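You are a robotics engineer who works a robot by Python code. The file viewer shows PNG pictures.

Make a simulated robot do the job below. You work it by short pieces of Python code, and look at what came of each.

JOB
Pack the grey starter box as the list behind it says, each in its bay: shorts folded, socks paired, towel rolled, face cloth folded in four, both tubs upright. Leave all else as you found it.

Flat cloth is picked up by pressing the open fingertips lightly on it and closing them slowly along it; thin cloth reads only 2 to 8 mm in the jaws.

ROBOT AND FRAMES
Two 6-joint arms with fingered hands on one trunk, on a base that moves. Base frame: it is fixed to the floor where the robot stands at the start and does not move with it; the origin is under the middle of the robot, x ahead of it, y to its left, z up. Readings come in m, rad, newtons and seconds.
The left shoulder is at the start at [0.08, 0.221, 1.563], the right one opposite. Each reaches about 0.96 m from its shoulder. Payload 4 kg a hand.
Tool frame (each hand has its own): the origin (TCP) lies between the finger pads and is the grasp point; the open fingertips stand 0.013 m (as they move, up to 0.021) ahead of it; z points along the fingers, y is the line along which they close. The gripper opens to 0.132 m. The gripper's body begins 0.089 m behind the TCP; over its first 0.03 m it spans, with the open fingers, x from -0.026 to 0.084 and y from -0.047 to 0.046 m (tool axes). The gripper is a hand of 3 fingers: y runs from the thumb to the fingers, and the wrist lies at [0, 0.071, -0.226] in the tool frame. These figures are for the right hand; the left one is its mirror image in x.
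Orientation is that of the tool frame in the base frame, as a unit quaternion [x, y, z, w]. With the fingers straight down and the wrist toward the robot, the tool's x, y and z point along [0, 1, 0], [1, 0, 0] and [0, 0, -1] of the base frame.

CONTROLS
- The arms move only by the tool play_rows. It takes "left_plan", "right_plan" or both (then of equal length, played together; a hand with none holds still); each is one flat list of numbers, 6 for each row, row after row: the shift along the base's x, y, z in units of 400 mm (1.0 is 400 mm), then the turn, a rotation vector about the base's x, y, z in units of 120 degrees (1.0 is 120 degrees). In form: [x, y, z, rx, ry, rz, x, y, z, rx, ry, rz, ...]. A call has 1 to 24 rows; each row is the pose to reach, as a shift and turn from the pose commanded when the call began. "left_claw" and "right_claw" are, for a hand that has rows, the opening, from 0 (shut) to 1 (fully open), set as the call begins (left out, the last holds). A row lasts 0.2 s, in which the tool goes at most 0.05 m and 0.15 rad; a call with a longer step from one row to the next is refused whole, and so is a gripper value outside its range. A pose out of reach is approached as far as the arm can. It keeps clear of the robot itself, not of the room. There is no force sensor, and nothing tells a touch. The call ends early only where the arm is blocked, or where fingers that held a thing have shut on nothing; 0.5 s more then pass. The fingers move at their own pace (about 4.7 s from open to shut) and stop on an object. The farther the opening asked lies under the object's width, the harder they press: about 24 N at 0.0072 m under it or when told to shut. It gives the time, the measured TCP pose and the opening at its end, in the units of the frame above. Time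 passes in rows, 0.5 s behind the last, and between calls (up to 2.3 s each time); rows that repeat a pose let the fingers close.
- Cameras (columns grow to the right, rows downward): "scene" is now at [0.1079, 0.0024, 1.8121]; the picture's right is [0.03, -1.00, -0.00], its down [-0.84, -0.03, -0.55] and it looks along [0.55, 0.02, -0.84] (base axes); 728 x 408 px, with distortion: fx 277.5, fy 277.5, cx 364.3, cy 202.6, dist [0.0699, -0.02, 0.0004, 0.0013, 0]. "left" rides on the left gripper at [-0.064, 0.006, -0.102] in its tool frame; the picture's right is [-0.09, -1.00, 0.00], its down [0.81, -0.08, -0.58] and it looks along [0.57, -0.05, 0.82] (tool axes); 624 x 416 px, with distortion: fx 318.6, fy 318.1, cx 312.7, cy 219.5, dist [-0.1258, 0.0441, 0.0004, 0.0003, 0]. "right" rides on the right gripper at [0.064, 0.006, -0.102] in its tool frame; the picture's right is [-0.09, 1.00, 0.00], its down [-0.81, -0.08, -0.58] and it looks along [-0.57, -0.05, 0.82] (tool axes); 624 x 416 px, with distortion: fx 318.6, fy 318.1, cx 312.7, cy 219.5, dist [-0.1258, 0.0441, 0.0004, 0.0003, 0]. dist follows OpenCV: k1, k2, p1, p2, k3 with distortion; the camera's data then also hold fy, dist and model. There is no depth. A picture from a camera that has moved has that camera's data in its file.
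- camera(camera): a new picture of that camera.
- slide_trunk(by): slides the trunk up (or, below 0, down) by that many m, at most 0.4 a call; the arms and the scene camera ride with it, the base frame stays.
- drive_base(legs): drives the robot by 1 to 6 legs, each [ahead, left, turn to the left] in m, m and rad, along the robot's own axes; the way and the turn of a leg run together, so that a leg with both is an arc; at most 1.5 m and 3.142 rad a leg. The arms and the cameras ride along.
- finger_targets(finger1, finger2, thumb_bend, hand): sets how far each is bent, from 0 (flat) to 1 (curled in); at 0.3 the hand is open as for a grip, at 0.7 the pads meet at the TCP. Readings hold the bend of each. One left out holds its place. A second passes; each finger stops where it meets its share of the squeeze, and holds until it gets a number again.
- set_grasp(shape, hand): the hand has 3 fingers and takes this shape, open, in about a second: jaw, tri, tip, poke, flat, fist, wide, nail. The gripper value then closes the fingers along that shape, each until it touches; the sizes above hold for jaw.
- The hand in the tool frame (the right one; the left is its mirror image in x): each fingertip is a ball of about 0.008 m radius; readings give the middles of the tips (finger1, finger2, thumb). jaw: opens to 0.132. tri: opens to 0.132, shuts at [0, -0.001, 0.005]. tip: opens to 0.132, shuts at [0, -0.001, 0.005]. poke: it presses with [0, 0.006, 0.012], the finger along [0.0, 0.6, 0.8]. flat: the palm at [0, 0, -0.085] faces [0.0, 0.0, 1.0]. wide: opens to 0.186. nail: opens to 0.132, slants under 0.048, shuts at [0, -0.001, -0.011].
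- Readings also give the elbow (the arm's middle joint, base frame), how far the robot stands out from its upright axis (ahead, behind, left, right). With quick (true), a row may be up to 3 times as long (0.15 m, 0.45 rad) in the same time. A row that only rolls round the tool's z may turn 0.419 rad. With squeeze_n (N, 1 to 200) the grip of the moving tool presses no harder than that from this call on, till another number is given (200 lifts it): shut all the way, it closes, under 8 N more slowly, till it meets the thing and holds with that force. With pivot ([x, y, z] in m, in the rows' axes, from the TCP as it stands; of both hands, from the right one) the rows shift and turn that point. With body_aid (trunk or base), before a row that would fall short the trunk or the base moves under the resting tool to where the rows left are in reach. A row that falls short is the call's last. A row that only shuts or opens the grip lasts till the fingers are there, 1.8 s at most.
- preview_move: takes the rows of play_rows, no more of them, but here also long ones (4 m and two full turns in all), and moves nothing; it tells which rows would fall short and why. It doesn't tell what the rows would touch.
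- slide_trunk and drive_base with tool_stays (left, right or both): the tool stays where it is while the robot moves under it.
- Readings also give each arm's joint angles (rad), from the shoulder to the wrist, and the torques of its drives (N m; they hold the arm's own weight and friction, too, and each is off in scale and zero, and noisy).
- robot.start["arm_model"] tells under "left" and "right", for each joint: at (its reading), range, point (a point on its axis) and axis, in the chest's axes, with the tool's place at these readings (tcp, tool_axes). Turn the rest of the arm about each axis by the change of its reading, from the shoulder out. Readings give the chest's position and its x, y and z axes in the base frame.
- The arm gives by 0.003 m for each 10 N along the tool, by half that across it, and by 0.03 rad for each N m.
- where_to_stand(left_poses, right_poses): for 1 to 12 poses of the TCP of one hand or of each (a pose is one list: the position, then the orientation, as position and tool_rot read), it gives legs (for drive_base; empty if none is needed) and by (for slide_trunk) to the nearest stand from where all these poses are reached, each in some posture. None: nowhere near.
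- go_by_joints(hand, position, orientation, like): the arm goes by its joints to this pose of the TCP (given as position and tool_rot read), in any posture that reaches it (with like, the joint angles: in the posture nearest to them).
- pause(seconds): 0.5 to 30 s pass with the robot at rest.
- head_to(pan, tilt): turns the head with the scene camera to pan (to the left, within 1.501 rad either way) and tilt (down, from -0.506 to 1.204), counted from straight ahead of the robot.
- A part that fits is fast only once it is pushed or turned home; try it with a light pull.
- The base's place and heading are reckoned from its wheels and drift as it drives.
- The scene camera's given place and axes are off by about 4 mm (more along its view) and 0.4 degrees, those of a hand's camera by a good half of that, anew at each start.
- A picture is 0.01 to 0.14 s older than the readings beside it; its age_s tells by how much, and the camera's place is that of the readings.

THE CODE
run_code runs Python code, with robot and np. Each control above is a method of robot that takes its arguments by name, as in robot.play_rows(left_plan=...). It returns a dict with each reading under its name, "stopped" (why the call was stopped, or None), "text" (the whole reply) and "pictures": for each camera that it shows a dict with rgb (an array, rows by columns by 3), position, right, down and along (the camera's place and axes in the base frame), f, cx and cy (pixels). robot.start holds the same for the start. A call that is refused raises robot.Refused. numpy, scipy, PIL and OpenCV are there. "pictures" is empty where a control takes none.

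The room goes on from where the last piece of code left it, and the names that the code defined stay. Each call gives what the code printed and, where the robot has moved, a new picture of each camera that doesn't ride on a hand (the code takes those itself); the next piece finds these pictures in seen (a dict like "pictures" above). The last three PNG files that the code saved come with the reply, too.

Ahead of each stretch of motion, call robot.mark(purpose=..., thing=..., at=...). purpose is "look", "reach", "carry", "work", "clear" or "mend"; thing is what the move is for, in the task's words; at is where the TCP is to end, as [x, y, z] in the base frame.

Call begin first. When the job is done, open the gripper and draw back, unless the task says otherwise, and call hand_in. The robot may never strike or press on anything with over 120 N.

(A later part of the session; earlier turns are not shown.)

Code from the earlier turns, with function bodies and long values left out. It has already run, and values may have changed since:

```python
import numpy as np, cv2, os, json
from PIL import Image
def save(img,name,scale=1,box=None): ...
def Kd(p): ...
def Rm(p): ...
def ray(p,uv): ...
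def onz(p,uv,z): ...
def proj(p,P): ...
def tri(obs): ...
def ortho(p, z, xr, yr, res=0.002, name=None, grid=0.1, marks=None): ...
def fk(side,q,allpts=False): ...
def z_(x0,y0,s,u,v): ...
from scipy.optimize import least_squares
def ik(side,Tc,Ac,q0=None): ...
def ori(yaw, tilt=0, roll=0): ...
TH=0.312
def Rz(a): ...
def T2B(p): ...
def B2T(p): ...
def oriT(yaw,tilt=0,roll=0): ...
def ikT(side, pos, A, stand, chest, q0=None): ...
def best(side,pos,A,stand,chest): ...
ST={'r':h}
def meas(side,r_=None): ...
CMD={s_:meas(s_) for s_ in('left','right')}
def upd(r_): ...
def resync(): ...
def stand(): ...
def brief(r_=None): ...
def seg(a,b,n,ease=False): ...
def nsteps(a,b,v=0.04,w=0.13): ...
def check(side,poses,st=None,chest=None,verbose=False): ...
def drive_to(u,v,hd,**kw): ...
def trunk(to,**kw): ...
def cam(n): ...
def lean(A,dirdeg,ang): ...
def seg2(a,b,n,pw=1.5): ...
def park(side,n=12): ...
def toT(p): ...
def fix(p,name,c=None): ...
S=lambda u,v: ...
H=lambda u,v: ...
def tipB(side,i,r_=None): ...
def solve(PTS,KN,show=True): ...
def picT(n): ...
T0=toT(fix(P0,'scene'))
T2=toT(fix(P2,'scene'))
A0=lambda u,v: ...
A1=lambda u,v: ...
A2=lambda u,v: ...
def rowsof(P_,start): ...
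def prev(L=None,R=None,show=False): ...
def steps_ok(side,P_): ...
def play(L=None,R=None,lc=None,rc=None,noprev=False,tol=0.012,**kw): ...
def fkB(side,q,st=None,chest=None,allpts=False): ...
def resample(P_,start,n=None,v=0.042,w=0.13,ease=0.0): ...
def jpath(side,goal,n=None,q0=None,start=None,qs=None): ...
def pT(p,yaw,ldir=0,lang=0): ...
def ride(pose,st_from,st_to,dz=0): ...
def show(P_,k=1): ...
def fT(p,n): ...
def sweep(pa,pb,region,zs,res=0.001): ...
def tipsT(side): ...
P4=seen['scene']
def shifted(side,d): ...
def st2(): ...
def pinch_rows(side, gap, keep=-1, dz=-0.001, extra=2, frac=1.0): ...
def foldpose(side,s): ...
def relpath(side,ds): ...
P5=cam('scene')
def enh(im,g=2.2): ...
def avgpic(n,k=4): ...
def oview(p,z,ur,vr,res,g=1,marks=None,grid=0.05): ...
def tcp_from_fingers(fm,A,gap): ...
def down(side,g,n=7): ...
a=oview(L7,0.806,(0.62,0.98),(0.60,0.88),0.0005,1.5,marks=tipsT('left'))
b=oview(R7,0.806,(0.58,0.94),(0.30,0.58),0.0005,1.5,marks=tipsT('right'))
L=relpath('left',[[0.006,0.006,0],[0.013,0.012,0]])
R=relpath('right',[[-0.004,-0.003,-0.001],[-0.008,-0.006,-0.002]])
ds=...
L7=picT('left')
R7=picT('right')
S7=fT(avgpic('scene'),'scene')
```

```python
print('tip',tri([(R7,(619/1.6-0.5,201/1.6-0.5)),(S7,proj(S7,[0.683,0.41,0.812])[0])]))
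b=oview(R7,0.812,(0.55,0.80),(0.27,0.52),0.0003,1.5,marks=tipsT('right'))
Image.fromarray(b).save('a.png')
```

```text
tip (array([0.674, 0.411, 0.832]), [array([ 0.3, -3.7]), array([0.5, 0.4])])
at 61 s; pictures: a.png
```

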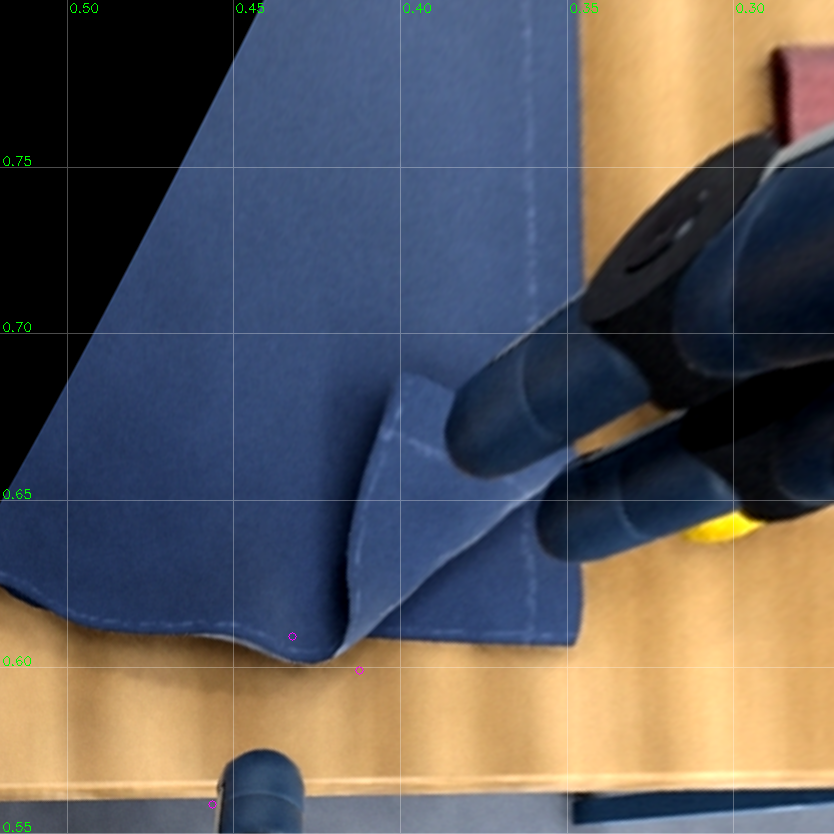

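```python
robot.mark(purpose="mend",thing="shorts: hem corner turned back",at=list(T2B([0.59,0.305,0.83])))
A60=pT([0,0,0],58)[1]
f0=np.array([0.678,0.44,0.8175])
g0=tcp_from_fingers(f0,A60,0.08); print(B2T(g0))
way=[pT([0.605,0.425,0.888],5,0,30),pT([0.635,0.41,0.88],40,0,14),(g0+[0,0,0.035],Rz(TH)@lean(ori(56),0,3)),(g0,A60)]
R=resample(way,CMD['right'],v=0.02)
sw=[(tcp_from_fingers(np.array(f),A60,0.08),A60) for f in([0.655,0.403,0.8185],[0.635,0.372,0.821],[0.615,0.345,0.820],[0.600,0.33,0.83])]
R2_=resample(sw,(g0,A60),v=0.016)
check('right',R+R2_)
if prev(None,R+R2_):
    play(None,R,rc=0.08/0.132); a=cam('right')['rgb']
    play(None,R2_); brief(); b=cam('right')['rgb']
    Image.fromarray(np.hstack([a,b])).save('r.png')
    S7=fT(avgpic('scene'),'scene');Image.fromarray(oview(S7,0.812,(0.55,1.0),(0.28,0.9),0.0006,2.2)).save('a.png')
```

```text
[0.653 0.399 0.823]
right worst 0.0 jump 0.13 min [-0.38 -0.44  0.    1.18 -0.57 -1.97 -0.96] max [-0.06  0.13  0.    1.88  0.25 -1.34  0.64]
t 66.9 stopped None stand [0.217 0.551 0.286] chest 1.5397
  left T [0.677 0.734 0.884] err [1.  0.2 0. ] rot 0.2 gap 0.0506 q [-0.1  -0.24  0.    1.73  0.09 -1.48  0.2 ]
  right T [0.575 0.289 0.837] err [ 0.4 -0.   1.9] rot 0.4 gap 0.079 q [-0.05 -0.15  0.    1.54 -0.56 -1.8  -0.96]
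at 67 s; pictures: scene, r.png, a.png
```

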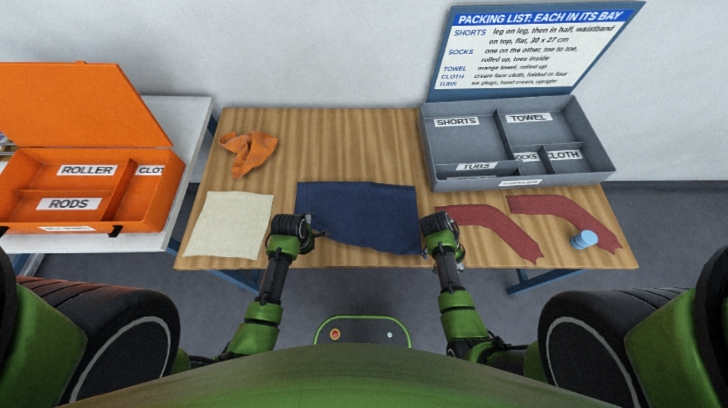

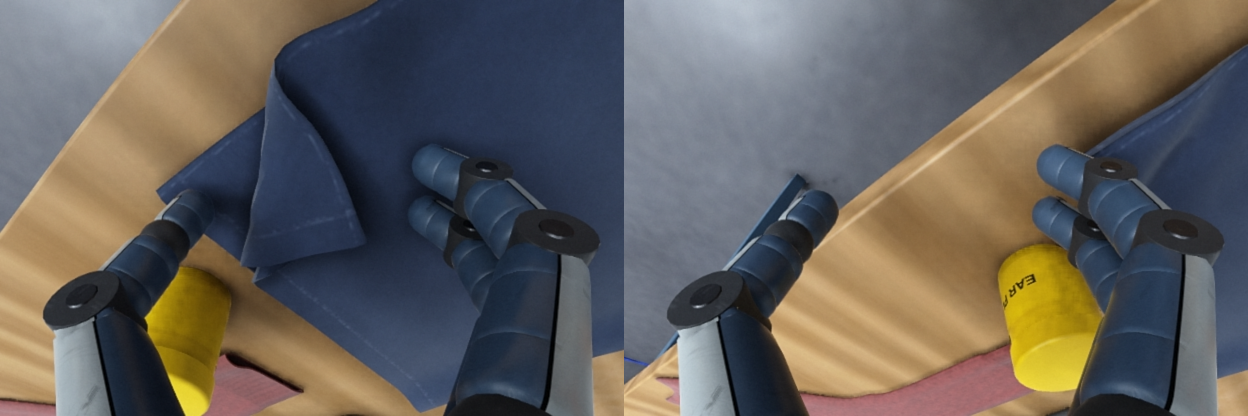

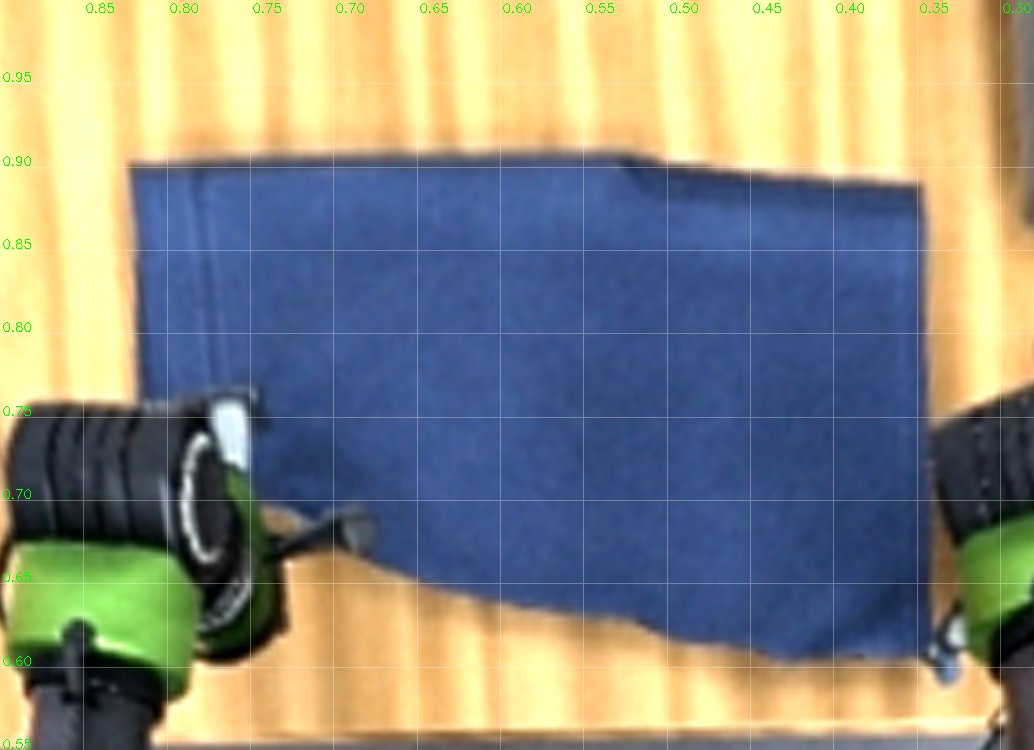

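```python
S8=fT(avgpic('scene',6),'scene')
save(S8['rgb'],'a.png',7,(415,85,625,200)); save(P5['rgb'],'b.png',6.5,(420,65,645,185)); save(P4['rgb'],'c.png',5,(445,155,728,310))
res=[]
for ch in (1.44,1.48,1.52):
 for hd in (45,55,65):
  for su in (0.34,0.40):
   for sv in (0.05,0.1,0.15,0.2,0.25,0.3):
    m=[]
    for s_,u in(('left',0.665),('right',0.88)):
        for z in(0.818,0.86):
            q,e=ikT(s_,[u,0.583,z],oriT(90),(su,sv,hd),ch,np.array([0,0.5,0,0.8,0.4*(1 if s_=='left' else -1),-1.8,0.7*(1 if s_=='left' else -1)]))
            m.append(min(2.0-abs(q[5]),(q[3]-0.3)*0.4) if e<0.001 else -1)
    res.append((min(m),ch,hd,su,sv))
res.sort(reverse=True); print(np.array(res[:10]))
```

```text
[[ 0.075  1.52  55.     0.34   0.3  ]
 [ 0.048  1.52  65.     0.4    0.2  ]
 [ 0.046  1.52  45.     0.4    0.3  ]
 [ 0.042  1.52  55.     0.4    0.25 ]
 [ 0.035  1.52  65.     0.34   0.3  ]
 [ 0.017  1.48  45.     0.34   0.3  ]
 [ 0.012  1.48  65.     0.34   0.2  ]
 [ 0.008  1.48  55.     0.34   0.25 ]
 [ 0.003  1.48  55.     0.4    0.2  ]
 [-0.035  1.48  65.     0.4    0.15 ]]
at 67 s; pictures: a.png, b.png, c.png
```

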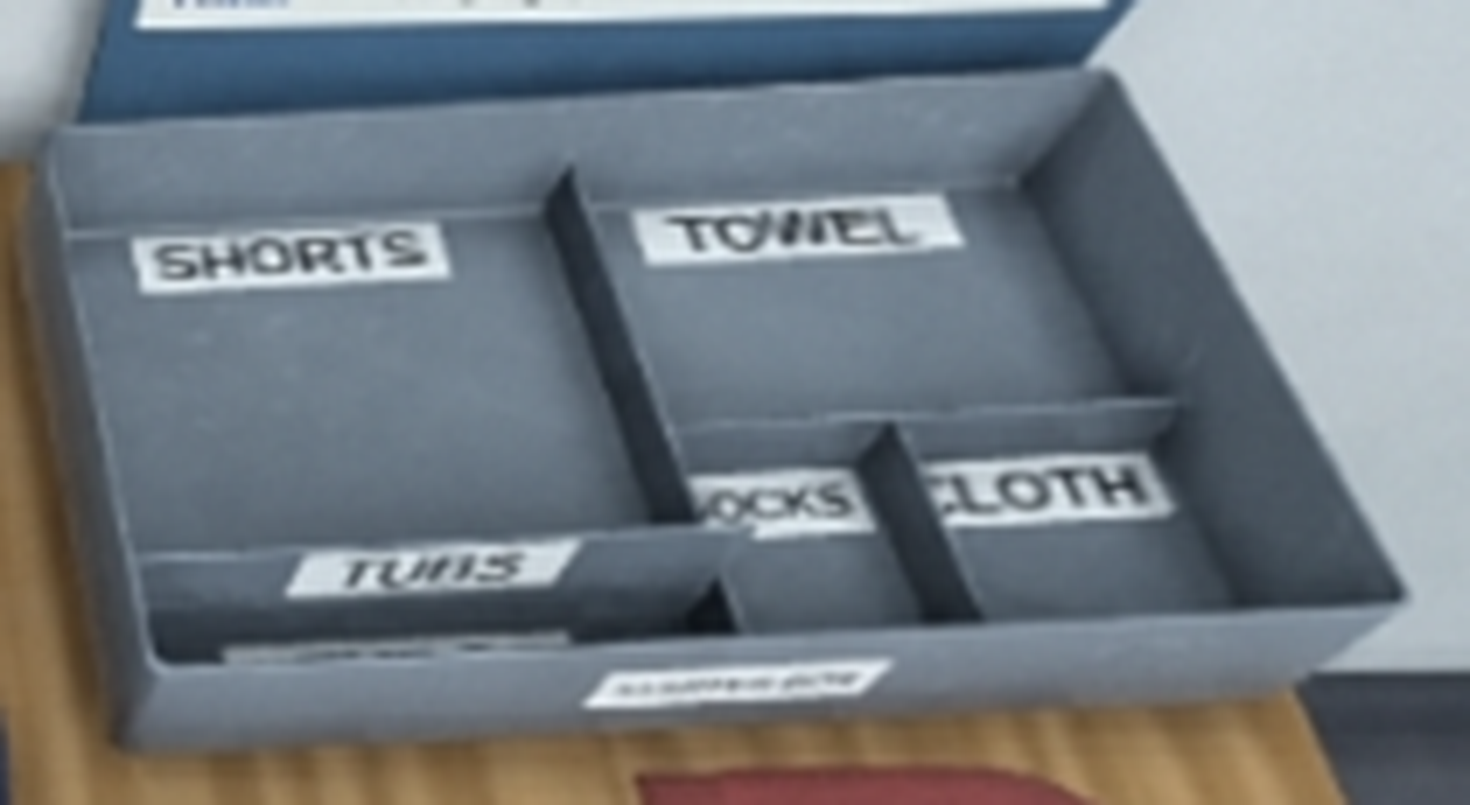

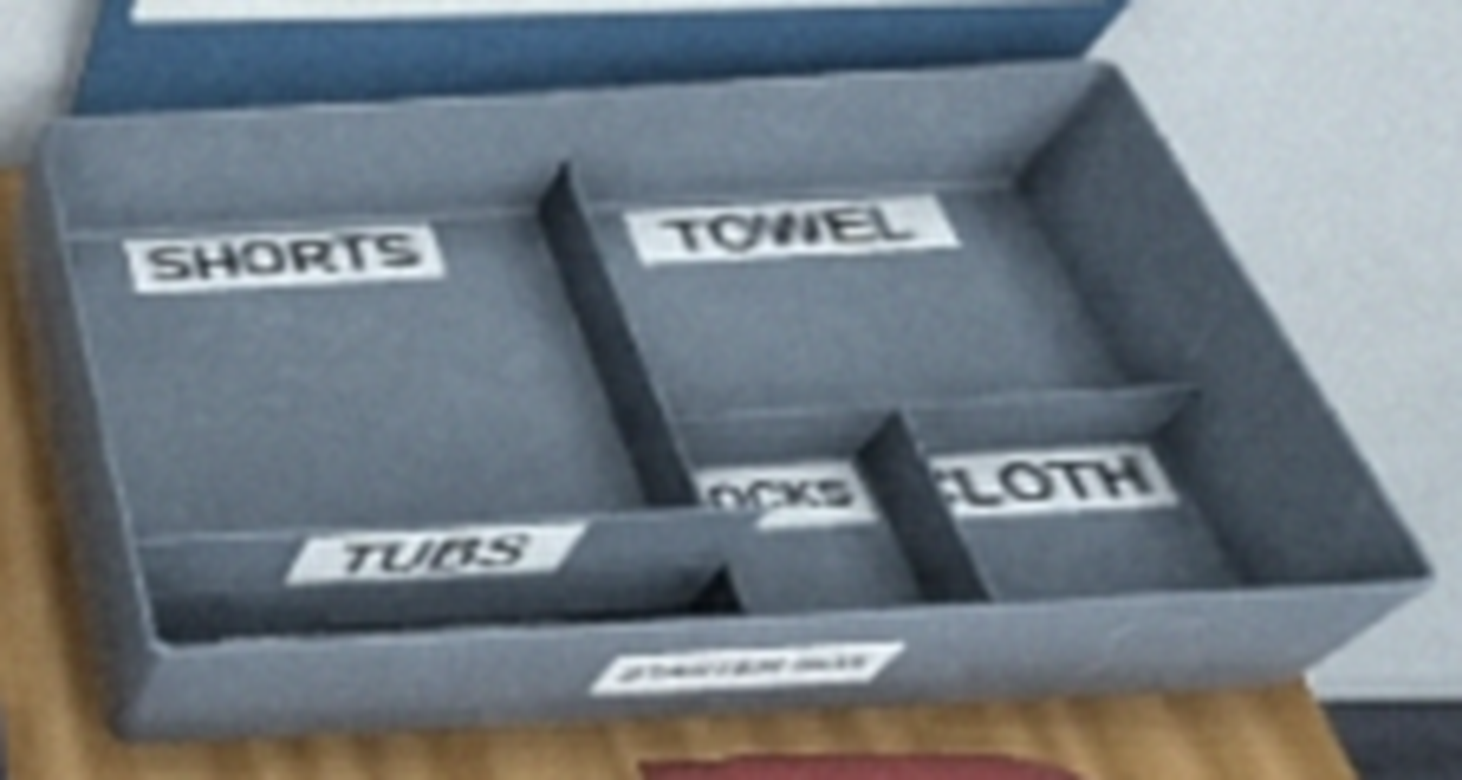

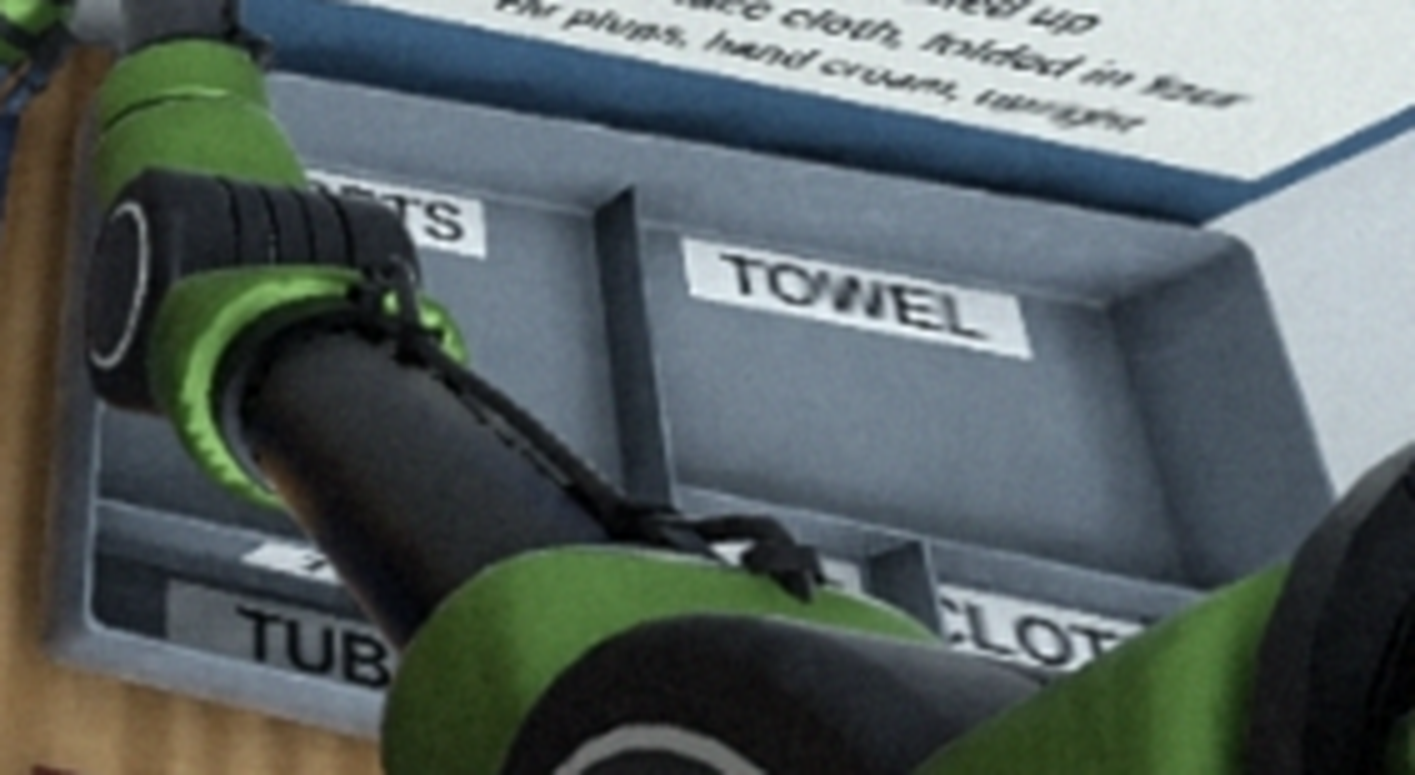

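```python
T4=fT(P4,'scene')
names=['u0','v0','ang','L','D','H','hd','ht','a','b','c','d']
def boxpt(x,s,t,z):  # s: along box to the right, t: depth
    return np.array([x[0]+t*np.cos(x[2])+s*np.sin(x[2]),x[1]+t*np.sin(x[2])-s*np.cos(x[2]),z])
def bpts(x):
    u0,v0,ang,Lb,D,Hh,hd,ht,a,b,c,d=x; zf=0.804
    return dict(FLT=(0,0,Hh),FRT=(Lb,0,Hh),BRT=(Lb,D,Hh),BLT=(0,D,Hh),FLB=(-0.003,-0.003,0.801),BRF=(Lb,D,zf),MBT=(a,D,hd),MBF=(a,D,zf),TL=(0,b,ht),TR=(a,b,ht),WL=(a,c,hd),WR=(Lb,c,hd),SB=(d,c,hd),SBF=(d,c,zf),MT=(a,b,hd),BLF=(0,D,zf))
E8=lambda u,v:z_(415,85,7,u,v); E4=lambda u,v:z_(445,155,5,u,v); E2=lambda u,v:z_(430,130,6,u,v); E0=lambda u,v:z_(215,85,8,u,v)
OB=[(S8,'FLT',E8(158,666)),(S8,'FRT',E8(1408,598)),(S8,'BRT',E8(1108,68)),(S8,'BLT',E8(48,128)),(S8,'FLB',E8(120,752)),(S8,'BRF',E8(1020,180)),(S8,'MBT',E8(570,166)),(S8,'MBF',E8(545,207)),(S8,'TL',E8(138,560)),(S8,'TR',E8(755,527)),(S8,'WL',E8(678,432)),(S8,'WR',E8(1175,402)),(S8,'SB',E8(892,422)),(S8,'SBF',E8(857,462)),(S8,'MT',E8(722,580)),
(T4,'FLT',E4(88,625)),(T4,'BRT',E4(1245,237)),(T4,'BRF',E4(1110,305)),(T4,'MBT',E4(633,186)),(T4,'MBF',E4(595,212)),(T4,'TL',E4(100,502)),(T4,'SB',E4(922,540)),(T4,'WL',E4(675,487)),
(T2,'FRT',E2(1328,712)),(T2,'BRT',E2(1085,126)),(T2,'MBT',E2(550,155)),(T2,'TR',E2(688,550)),(T2,'WR',E2(1120,455)),(T2,'SB',E2(835,442)),(T2,'MT',E2(647,582)),
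(T0,'BLT',E0(103,345)),(T0,'BRT',E0(1150,120)),(T0,'BLF',E0(178,455)),(T0,'BRF',E0(1152,237)),(T0,'SB',E0(1003,472)),(T0,'WL',E0(792,518))]
def fb(x):
    B=bpts(x); return np.concatenate([proj(p,boxpt(x,*B[k]))[0]-uv for p,k,uv in OB])
rb=least_squares(fb,[0.87,0.275,0.06,0.65,0.39,0.89,0.85,0.87,0.34,0.09,0.18,0.47],x_scale=0.01,loss='soft_l1'); BX=rb.x
print(dict(zip(names,np.round(BX,4)))); print(np.round(rb.fun,1))
def drawbox(p,x=None,scale=3,box=None,name='a.png'):
    x=BX if x is None else x
    u0,v0,ang,Lb,D,Hh,hd,ht,a,b,c,d=x
    im=np.array(Image.fromarray(p['rgb']).resize((p['rgb'].shape[1]*scale,p['rgb'].shape[0]*scale),Image.LANCZOS))
    for A_,B_ in [((0,0,Hh),(Lb,0,Hh)),((Lb,0,Hh),(Lb,D,Hh)),((0,D,Hh),(Lb,D,Hh)),((0,0,Hh),(0,D,Hh)),((a,0,hd),(a,D,hd)),((0,b,ht),(a,b,ht)),((a,c,hd),(Lb,c,hd)),((d,0,hd),(d,c,hd))]:
        pts=np.array([boxpt(x,*(np.array(A_)+(np.array(B_)-A_)*k)) for k in np.linspace(0,1,30)]); uv=(proj(p,pts)+0.5)*scale
        for q in uv:
            if abs(q).max()<5000: cv2.circle(im,(int(q[0]),int(q[1])),1,(255,0,0),-1)
    im=Image.fromarray(im)
    if box: im=im.crop([k*scale for k in box])
    im.save(name)
for k in [(0,BX[9]),(BX[8],BX[9]),(0,BX[4]),(BX[8],BX[4])]: print(boxpt(BX,k[0],k[1],0.8))
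```

```text
{'u0': np.float64(0.8651), 'v0': np.float64(0.2749), 'ang': np.float64(0.0645), 'L': np.float64(0.6487), 'D': np.float64(0.391), 'H': np.float64(0.8985), 'hd': np.float64(0.8432), 'ht': np.float64(0.8881), 'a': np.float64(0.3471), 'b': np.float64(0.0734), 'c': np.float64(0.1782), 'd': np.float64(0.4795)}
[ 1.2 -0.   1.7  1.2  2.   0.5  1.4 -0.2  0.   1.2  0.1  1.2  1.7  0.2  1.5  0.9  0.1  0.4  2.7  0.8 -0.1  0.1  3.3  0.6  1.8 -0.1  1.3  0.1  1.4 -0.1  0.6
 -0.9 -1.6 -0.7 -4.8 -1.3 -0.7 -0.5 -0.8 -0.2 -1.7 -0.8 -1.  -1.3 -1.1 -0.8 -1.  -0.6 -0.2  0.3  0.   0.   0.2 -0.1  0.6  0.7 -0.5 -0.2 -0.2 -0.5 -0.  -0.6
  0.8  0.2 -1.5  0.6  0.7  0.7  0.3  0.1 -0.2  0.8]
[0.938 0.28  0.8  ]
[ 0.961 -0.067  0.8  ]
[1.255 0.3   0.8  ]
[ 1.278 -0.046  0.8  ]
at 67 s; pictures: none, as the robot has not moved
```

```python
def qguess(side,yawrel): 
    sg=1 if side=='left' else -1
    return np.array([0,0.4,0,1.0,sg*0.5*np.sign(yawrel),-1.7,sg*np.radians(yawrel)])
def margin(side,poses,st,ch,q0):
    q=q0; m=9; out=[]
    for p_,A in poses:
        q,e=ikT(side,B2T(p_),A,st,ch,q); out.append(q)
        m=min(m,(min(2.0-abs(q[5]),(q[3]-0.3)*0.4,2.55-q[3],2.95-abs(q[6]),q[1]+1.1) if e<0.001 else -e*10))
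    return m,np.array(out)
res=[]
for ch in (1.52,1.54):
 for hd in (45,52,60):
  for su in (0.31,0.35,0.39):
   for sv in (0.25,0.29,0.33,0.37):
    m=min(margin(s_,[pT([u,0.583,0.816],90),pT([u,0.583,0.86],90),pT([u,0.583,0.91],90,90,12)],(su,sv,hd),ch,qguess(s_,45))[0] for s_,u in(('left',0.665),('right',0.88)))
    res.append((m,ch,hd,su,sv))
res.sort(reverse=True); print(np.array(res[:8]))
```

```text
[[ 0.105  1.54  52.     0.31   0.37 ]
 [ 0.071  1.54  45.     0.35   0.37 ]
 [ 0.067  1.54  60.     0.31   0.37 ]
 [ 0.065  1.52  45.     0.31   0.37 ]
 [ 0.062  1.54  52.     0.35   0.33 ]
 [ 0.06   1.54  60.     0.35   0.37 ]
 [ 0.059  1.54  52.     0.35   0.37 ]
 [ 0.055  1.52  52.     0.31   0.33 ]]
at 67 s; pictures: none, as the robot has not moved
```

```python
def pair(c,psi,ln,sep=0.215):
    e2=np.array([-np.sin(np.radians(psi)),np.cos(np.radians(psi)),0]); c=np.array(c,float)
    return pT(c+e2*sep/2,psi,psi,ln),pT(c-e2*sep/2,psi,psi,ln)
def armpts(side,q,st,ch):
    T,A,pts=fkB(side,q,st,ch,True); sg=1 if side=='right' else -1
    segs=[(pts[1],pts[3],0.06),(pts[3],pts[5],0.05),(pts[5],pts[5],0.062),(pts[5],T-A[:,2]*0.11,0.045),(T-A[:,2]*0.09,T,0.03),(T+A@[0.03*sg,0,-0.11],T+A@[0.066*sg,0,-0.105],0.02)]
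    P_=[];r_=[]
    for a,b,rad in segs:
        for k in np.linspace(0,1,10): P_.append(a+(b-a)*k); r_.append(rad)
    return np.array(P_),np.array(r_)
def armgap(ql,qr,st,ch):
    a,ra=armpts('left',ql,st,ch); b,rb_=armpts('right',qr,st,ch)
    return (np.linalg.norm(a[:,None]-b[None],axis=2)-ra[:,None]-rb_[None]).min()
def testpair(keys,st,ch,ql,qr):
    for k in keys:
        l_,r_=pair(*k); ql,el=ikT('left',B2T(l_[0]),l_[1],st,ch,ql); qr,er=ikT('right',B2T(r_[0]),r_[1],st,ch,qr)
        print(k,np.round(ql,2),round(el,3),np.round(qr,2),round(er,3),'gap',round(armgap(ql,qr,st,ch),3))
    return ql,qr
SC=(0.31,0.37,52)
keys=[((0.7725,0.583,0.816),90,0),((0.7725,0.583,0.87),90,4),((0.7725,0.583,0.93),88,14),((0.7725,0.583,1.0),82,25),((0.765,0.60,1.07),72,35),((0.75,0.65,1.13),60,44),((0.73,0.71,1.175),52,50)]
ql,qr=testpair(keys,SC,1.54,qguess('left',80),qguess('right',45))
SD=(0.47,0.16,3.7)
keys=[((1.05,0.115,1.175),3.7,50),((1.22,0.125,1.12),3.7,50),((1.23,0.125,1.05),3.7,45),((1.17,0.12,0.99),3.7,38),((1.10,0.117,0.92),3.7,25),((1.04,0.113,0.86),3.7,8)]
testpair(keys,SD,1.54,ql,qr);
```

```text
((0.7725, 0.583, 0.816), 90, 0) [-0.74  0.41  0.    0.76  0.71 -1.37  1.19] 0.0 [ 0.11  0.45  0.    0.69 -0.47 -1.67 -0.69] 0.0 gap 0.043
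((0.7725, 0.583, 0.87), 90, 4) [-0.77  0.31  0.    1.1   0.63 -1.52  1.37] 0.0 [ 0.13  0.31  0.    1.1  -0.45 -1.85 -0.82] 0.0 gap 0.043
((0.7725, 0.583, 0.93), 88, 14) [-0.85  0.26  0.    1.35  0.46 -1.66  1.51] 0.0 [ 0.2   0.19  0.    1.46 -0.36 -1.94 -0.91] 0.0 gap 0.033
((0.7725, 0.583, 1.0), 82, 25) [-0.92  0.26  0.    1.56  0.27 -1.85  1.51] 0.0 [ 0.3   0.08  0.    1.78 -0.21 -2.   -0.91] 0.008 gap 0.039
((0.765, 0.6, 1.07), 72, 35) [-0.93  0.23  0.    1.77  0.09 -2.    1.32] 0.007 [ 0.35 -0.04  0.    2.06 -0.05 -2.   -0.72] 0.022 gap 0.042
((0.75, 0.65, 1.13), 60, 44) [-0.82  0.14  0.    1.99 -0.09 -2.    0.92] 0.022 [ 0.24 -0.1   0.    2.26  0.04 -2.   -0.35] 0.022 gap 0.044
((0.73, 0.71, 1.175), 52, 50) [-0.65  0.12  0.    2.11 -0.13 -2.    0.57] 0.022 [ 0.03 -0.08  0.    2.34  0.01 -2.   -0.02] 0.021 gap 0.046
((1.05, 0.115, 1.175), 3.7, 50) [-0.5   0.19  0.    2.04 -0.1  -2.    0.44] 0.017 [-0.09  0.06  0.    2.19 -0.02 -2.    0.08] 0.019 gap 0.045
((1.22, 0.125, 1.12), 3.7, 50) [-0.35  0.57  0.    1.33 -0.06 -1.74  0.34] 0.0 [-0.06  0.47  0.    1.49 -0.01 -1.79  0.05] 0.0 gap 0.043
((1.23, 0.125, 1.05), 3.7, 45) [-0.34  0.63  0.    1.05 -0.03 -1.6   0.34] 0.0 [-0.05  0.52  0.    1.23 -0.   -1.67  0.05] 0.0 gap 0.043
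((1.17, 0.12, 0.99), 3.7, 38) [-0.36  0.52  0.    1.09  0.01 -1.65  0.36] 0.0 [-0.05  0.41  0.    1.27  0.   -1.72  0.05] 0.0 gap 0.043
((1.1, 0.117, 0.92), 3.7, 25) [-0.37  0.49  0.    0.98  0.1  -1.72  0.37] 0.0 [-0.06  0.37  0.    1.17  0.02 -1.8   0.06] 0.0 gap 0.043
((1.04, 0.113, 0.86), 3.7, 8) [-0.36  0.65  0.    0.51  0.19 -1.69  0.33] 0.0 [-0.06  0.46  0.    0.84  0.03 -1.86  0.06] 0.0 gap 0.043
at 67 s; pictures: none, as the robot has not moved
```

```python
hl,hr=pair((0.7725,0.583,0.905),90,10)
gL=ride(hl,SC,stand()); gR=ride(hr,SC,stand()); show([gL,gR])
R=resample([pT([0.585,0.28,0.87],57,30,6),pT([0.62,0.265,0.90],52,30,14),gR],CMD['right'],12,ease=0.5)
L=resample([pT([0.65,0.60,0.905],20,10,28),gL],CMD['left'],12,ease=0.5); n=max(len(L),len(R))
R=resample(R,CMD['right'],n);L=resample(L,CMD['left'],n)
ql=check('left',L);qr=check('right',R); print([round(armgap(a,b,stand(),1.54),3) for a,b in zip(ql,qr)])
if prev(L,R):
    robot.mark(purpose="reach",thing="shorts, middle line",at=list(hr[0]))
    play(L,R,lc=0.06/0.132,rc=0.06/0.132); drive_to(*SC); brief(); resync()
    L8=picT('left');R8=picT('right');S9=fT(avgpic('scene'),'scene')
    save(L8['rgb'],'l.png',1.5); save(R8['rgb'],'r.png',1.5)
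    a=oview(L8,0.808,(0.55,1.0),(0.3,0.87),0.0009,1.5,marks=tipsT('left')+tipsT('right')); b=oview(R8,0.808,(0.55,1.0),(0.3,0.87),0.0009,1.5); c=oview(S9,0.808,(0.55,1.0),(0.3,0.87),0.0009,2)
    Image.fromarray(np.vstack([np.hstack([a,b]),np.hstack([c,c*0])])).save('a.png')
```

```text
[0.604 0.404 0.905] z [ 0.14  0.11 -0.98] y [0.77 0.61 0.17]
    [0.738 0.235 0.905] z [ 0.14  0.11 -0.98] y [0.77 0.61 0.17]
left worst 0.0 jump 0.14 min [-0.82 -0.23  0.    1.26  0.1  -1.7   0.34] max [-0.2   0.27  0.    1.75  0.52 -1.54  1.48]
right worst 0.0 jump 0.08 min [-0.02 -0.2   0.    1.32 -0.56 -1.9  -1.05] max [ 0.17  0.23  0.    1.76 -0.4  -1.77 -0.9 ]
[np.float64(0.236), np.float64(0.223), np.float64(0.21), np.float64(0.197), np.float64(0.183), np.float64(0.164), np.float64(0.145), np.float64(0.12), np.float64(0.094), np.float64(0.072), np.float64(0.054), np.float64(0.034)]
t 73.0 stopped None stand [ 0.318  0.372 51.681] chest 1.5397
  left T [0.67  0.579 0.905] err [-3.4 -3.7  0. ] rot 0.6 gap 0.0596 q [-0.82  0.27  0.    1.27  0.52 -1.58  1.48]
  right T [0.885 0.579 0.906] err [-4.2 -3.3  1. ] rot 0.2 gap 0.0596 q [ 0.17  0.24  0.    1.32 -0.4  -1.91 -0.89]
at 73 s; pictures: scene, l.png, r.png, a.png
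```

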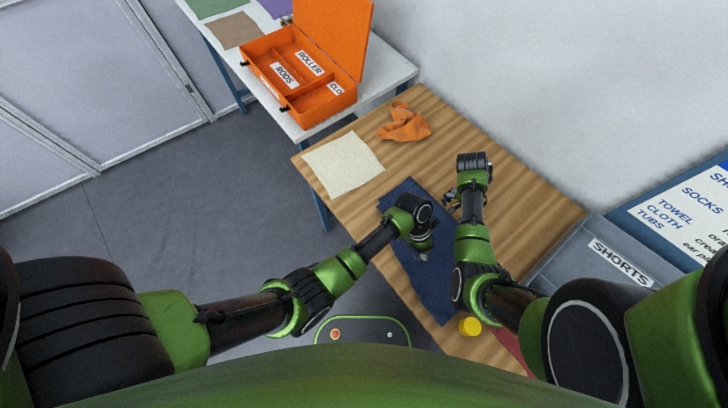

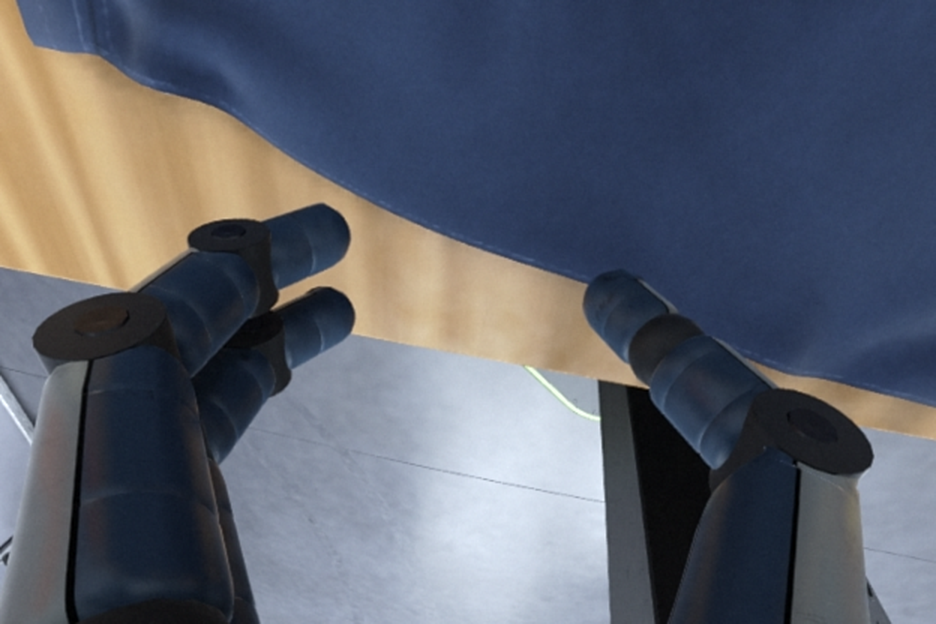

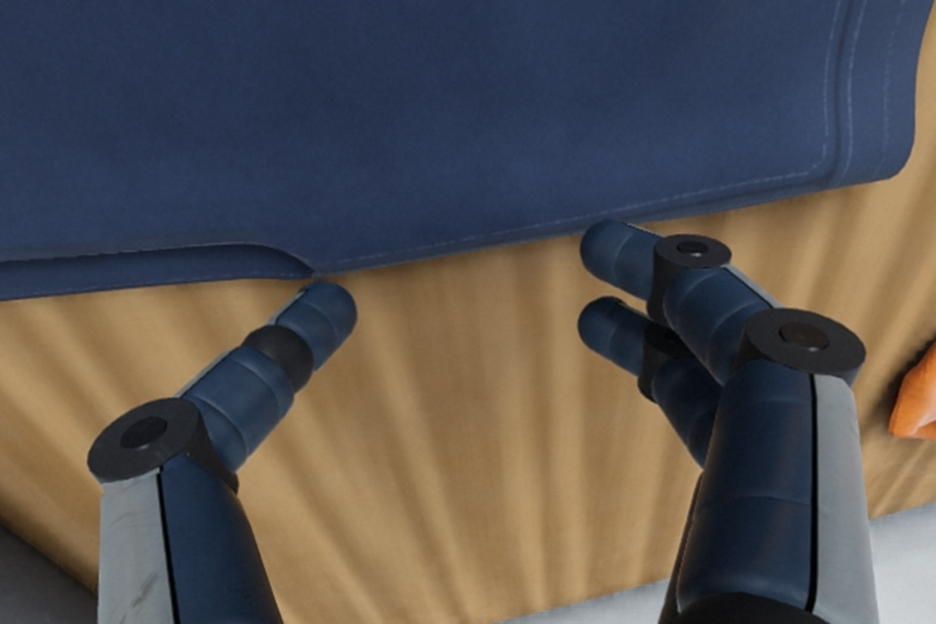

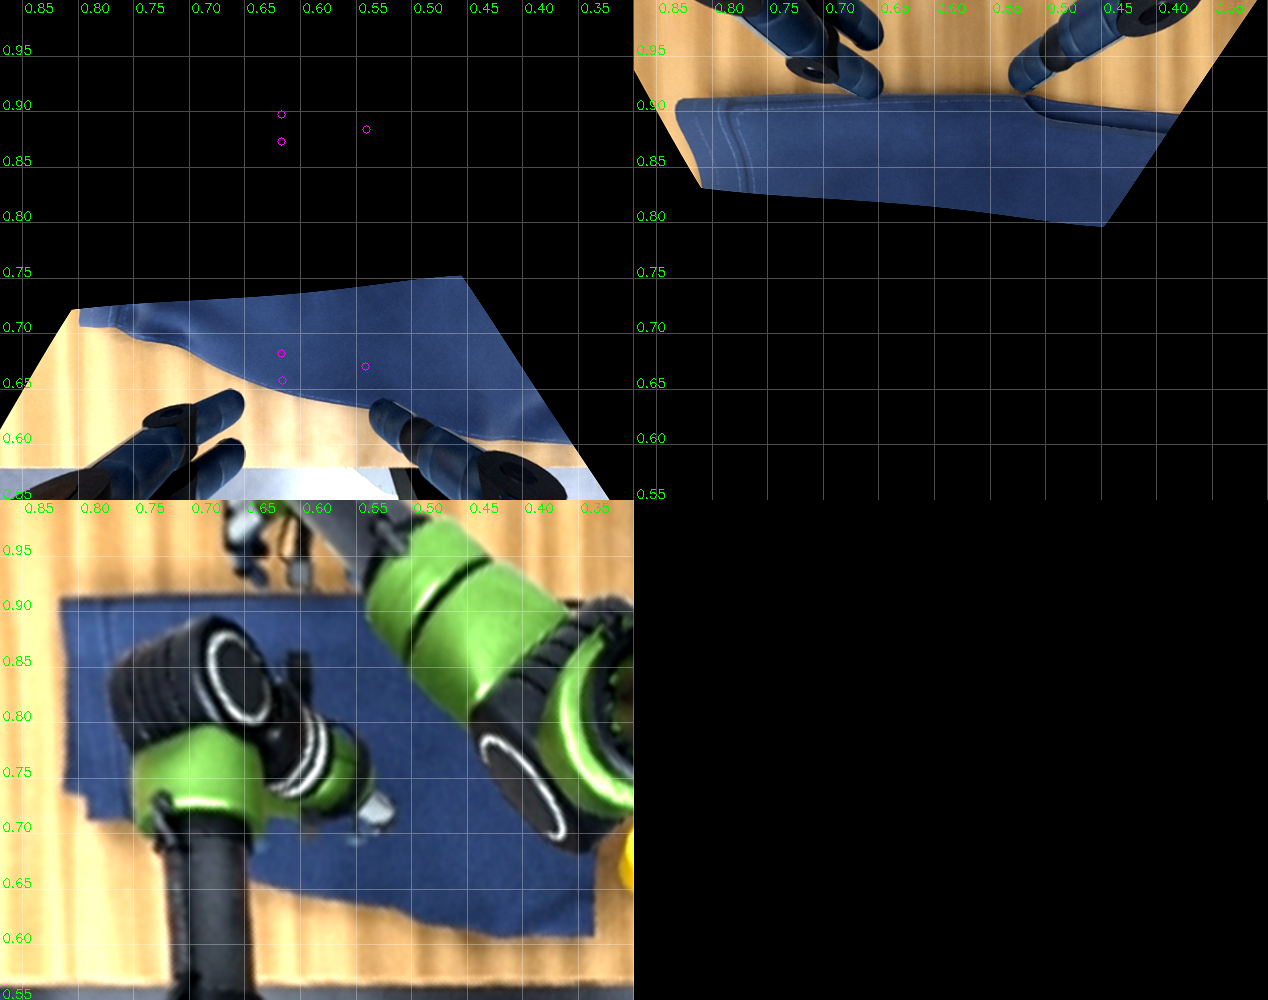

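```python
def pairpath(keys,v=0.03,n=None,ease=0.5,sep=0.215):
    # interpolate pair parameters, common timing
    K=np.array([list(k[0])+[k[1],k[2]] for k in keys],float); d=[0]
    for a,b in zip(K[:-1],K[1:]): d.append(d[-1]+max((np.linalg.norm(b[:3]-a[:3])+abs(np.radians(b[3]-a[3]))*sep/2)/v,np.radians(np.hypot(b[3]-a[3],b[4]-a[4]))/0.11,1e-6))
    d=np.array(d); n=max(n or 0,int(np.ceil(d[-1]*(1+0.57*ease))))
    s_=np.arange(1,n+1)/n; s_=((1-ease)*s_+ease*(0.5-0.5*np.cos(np.pi*s_)))*d[-1]
    from scipy.interpolate import PchipInterpolator
    f=PchipInterpolator(d,K); out=[pair(k[:3],k[3],k[4],sep) for k in f(np.clip(s_,0,d[-1]))]
    return [o[0] for o in out],[o[1] for o in out]
L,R=pairpath([((0.7775,0.579,0.905),90,10),((0.7775,0.577,0.86),90,2),((0.7775,0.577,0.826),90,0)],v=0.02)
l_,r_=pair((0.7775,0.577,0.8205),90,0); l2,r2=pair((0.7775,0.577,0.8175),90,0)
play(L+[l_,l2],R+[r_,r2]); st2()
a=np.hstack([cam('left')['rgb'],cam('right')['rgb']]); Image.fromarray(a).save('a.png')
```

```text
left z 0.8183 err [-0.1 -0.2  0.8] gap 0.0596 tipz [0.806 0.806 0.805] tq [-0.54, 11.72, 2.28, 3.19, 0.43, -0.11, -0.25]
right z 0.8189 err [0.2 0.1 1.4] gap 0.0596 tipz [0.806 0.805 0.807] tq [2.14, 15.91, 1.38, 4.68, -0.22, -0.15, 0.22]
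at 75 s; pictures: scene, a.png
```

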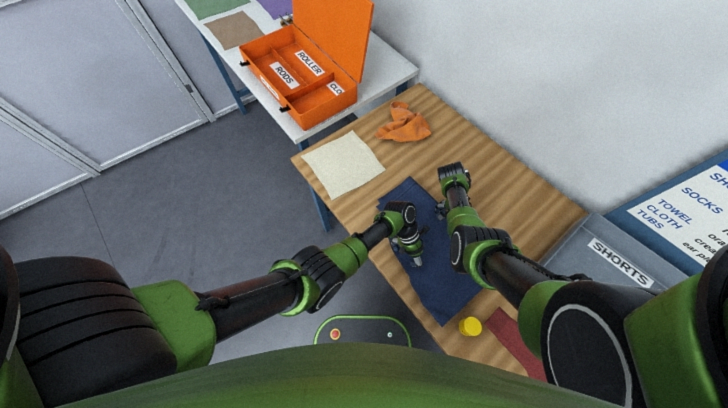

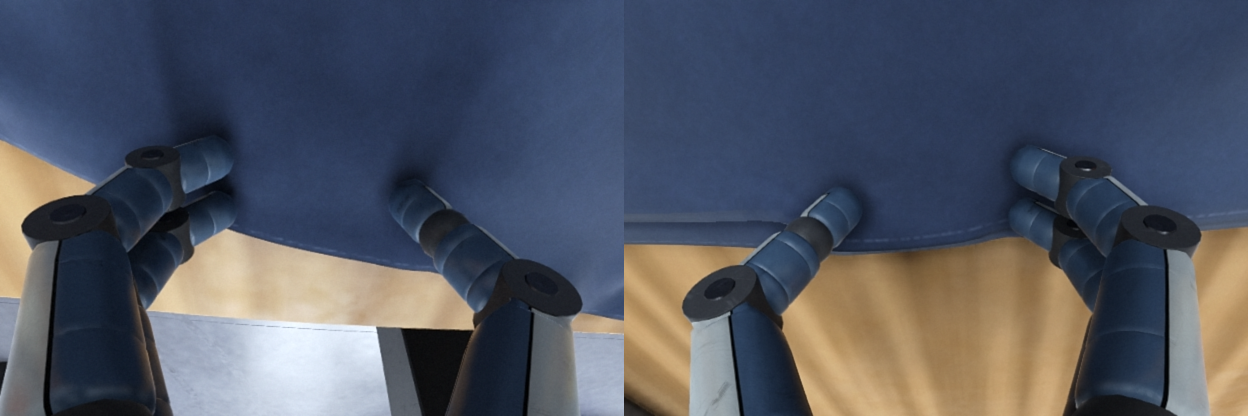

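```python
robot.mark(purpose="work",thing="shorts: pinch the middle line",at=list(CMD['right'][0]))
play(pinch_rows('left',0.06,keep=0,dz=-0.002,extra=1),pinch_rows('right',0.06,keep=0,dz=-0.002,extra=1),lc=0,rc=0); st2(); print(ST['r']['left_fingertips'],ST['r']['right_fingertips'])
save(cam('left')['rgb'],'l.png',2); save(cam('right')['rgb'],'r.png',2)
```

```text
left z 0.8185 err [0.8 1.1 3. ] gap 0.0055 tipz [0.804 0.805 0.806] tq [-0.86, 9.4, 1.03, 1.21, 0.53, -0.55, -0.06]
right z 0.819 err [0.4 2.3 3.5] gap 0.013 tipz [0.805 0.806 0.806] tq [2.39, 10.91, 0.98, 2.98, -0.67, -0.46, 0.19]
[[-0.0125, 0.0165, 0.0061], [0.0117, 0.0133, 0.006], [-0.0003, -0.0134, 0.0047]] [[0.0118, 0.0153, 0.0056], [-0.0114, 0.0148, 0.0055], [-0.0002, -0.0193, 0.0047]]
at 78 s; pictures: scene, l.png, r.png
```

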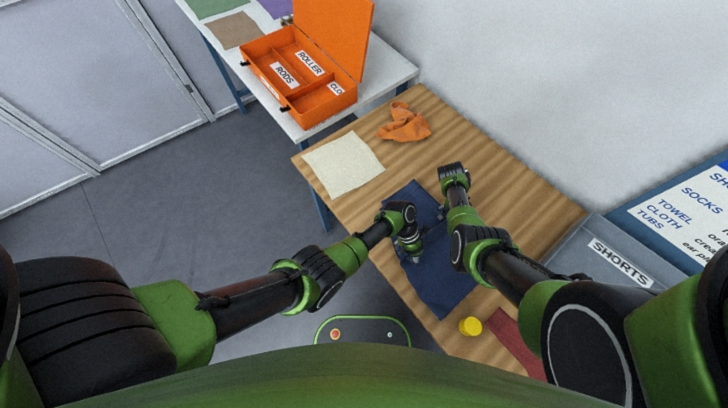

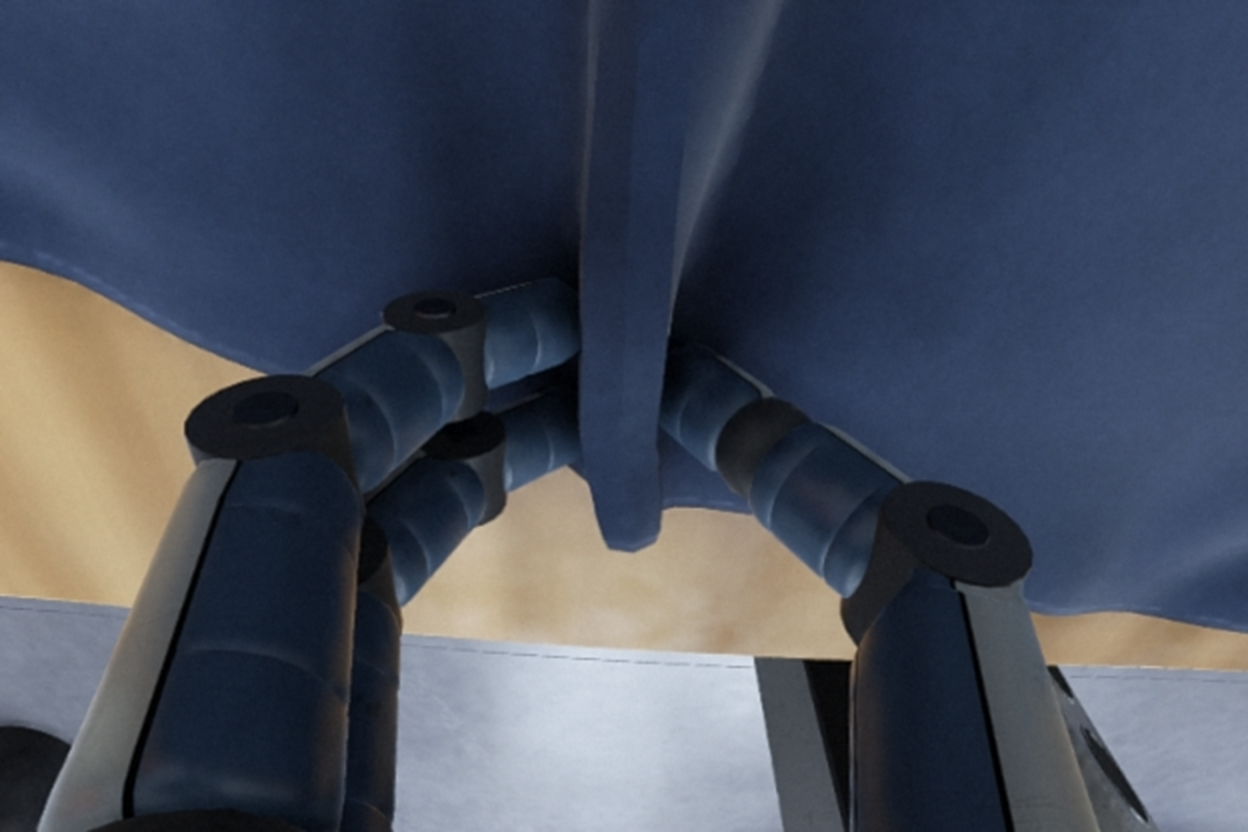

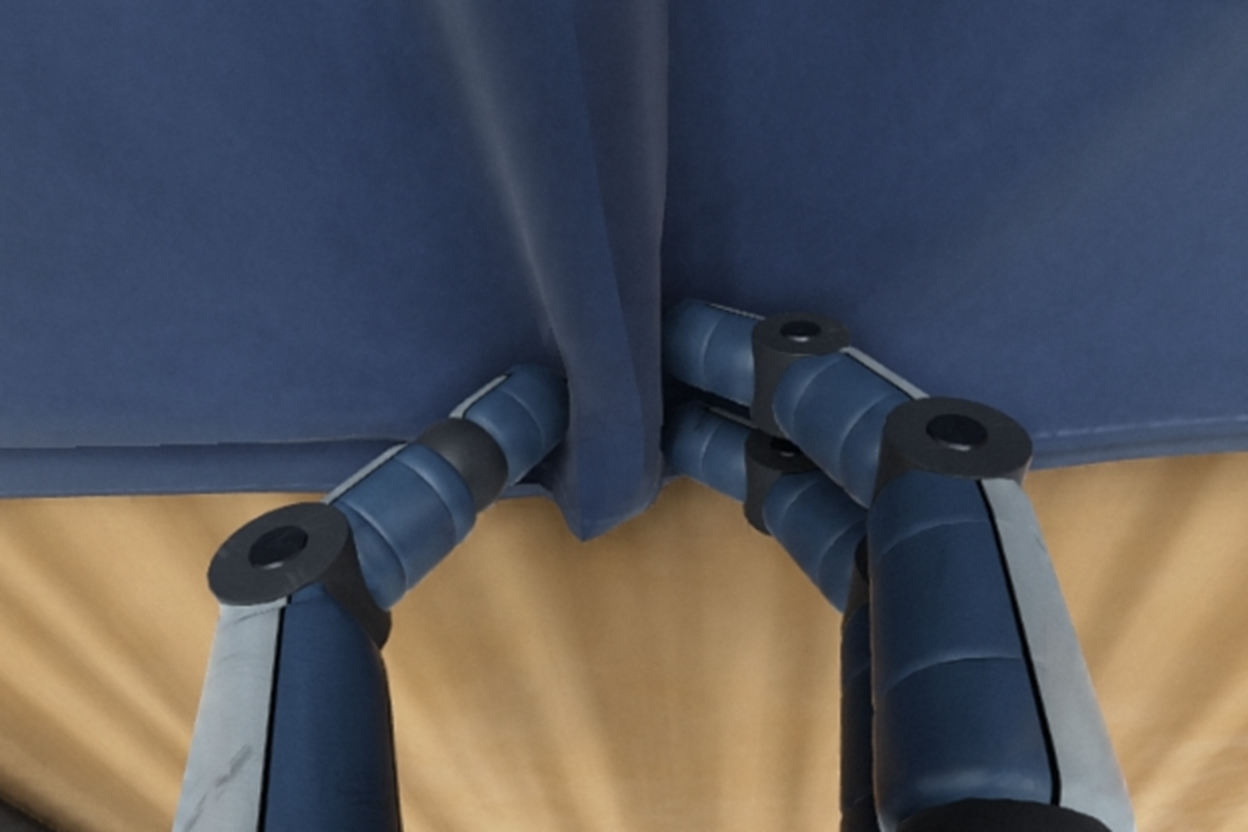

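```python
robot.mark(purpose="work",thing="shorts: lift so they fold in half",at=list(T2B([0.88,0.577,1.0])))
L,R=pairpath([((0.7775,0.577,0.8155),90,0),((0.7775,0.577,0.87),90,5),((0.7775,0.577,0.93),89,17)],v=0.02,ease=0.3)
play(L,R); brief()
save(cam('left')['rgb'],'l.png',1.5); save(cam('right')['rgb'],'r.png',1.5); save(avgpic('scene')['rgb'],'a.png',5,(330,140,530,350))
```

```text
t 79.6 stopped None stand [ 0.318  0.372 51.681] chest 1.5397
  left T [0.67  0.579 0.93 ] err [-0.1 -0.2  0. ] rot 0.2 gap 0.0048 q [-0.88  0.26  0.    1.36  0.4  -1.63  1.55]
  right T [0.885 0.575 0.93 ] err [-0.4 -0.1  0.1] rot 0.3 gap 0.0126 q [ 0.22  0.17  0.    1.48 -0.32 -1.91 -0.93]
at 80 s; pictures: scene, l.png, r.png, a.png
```

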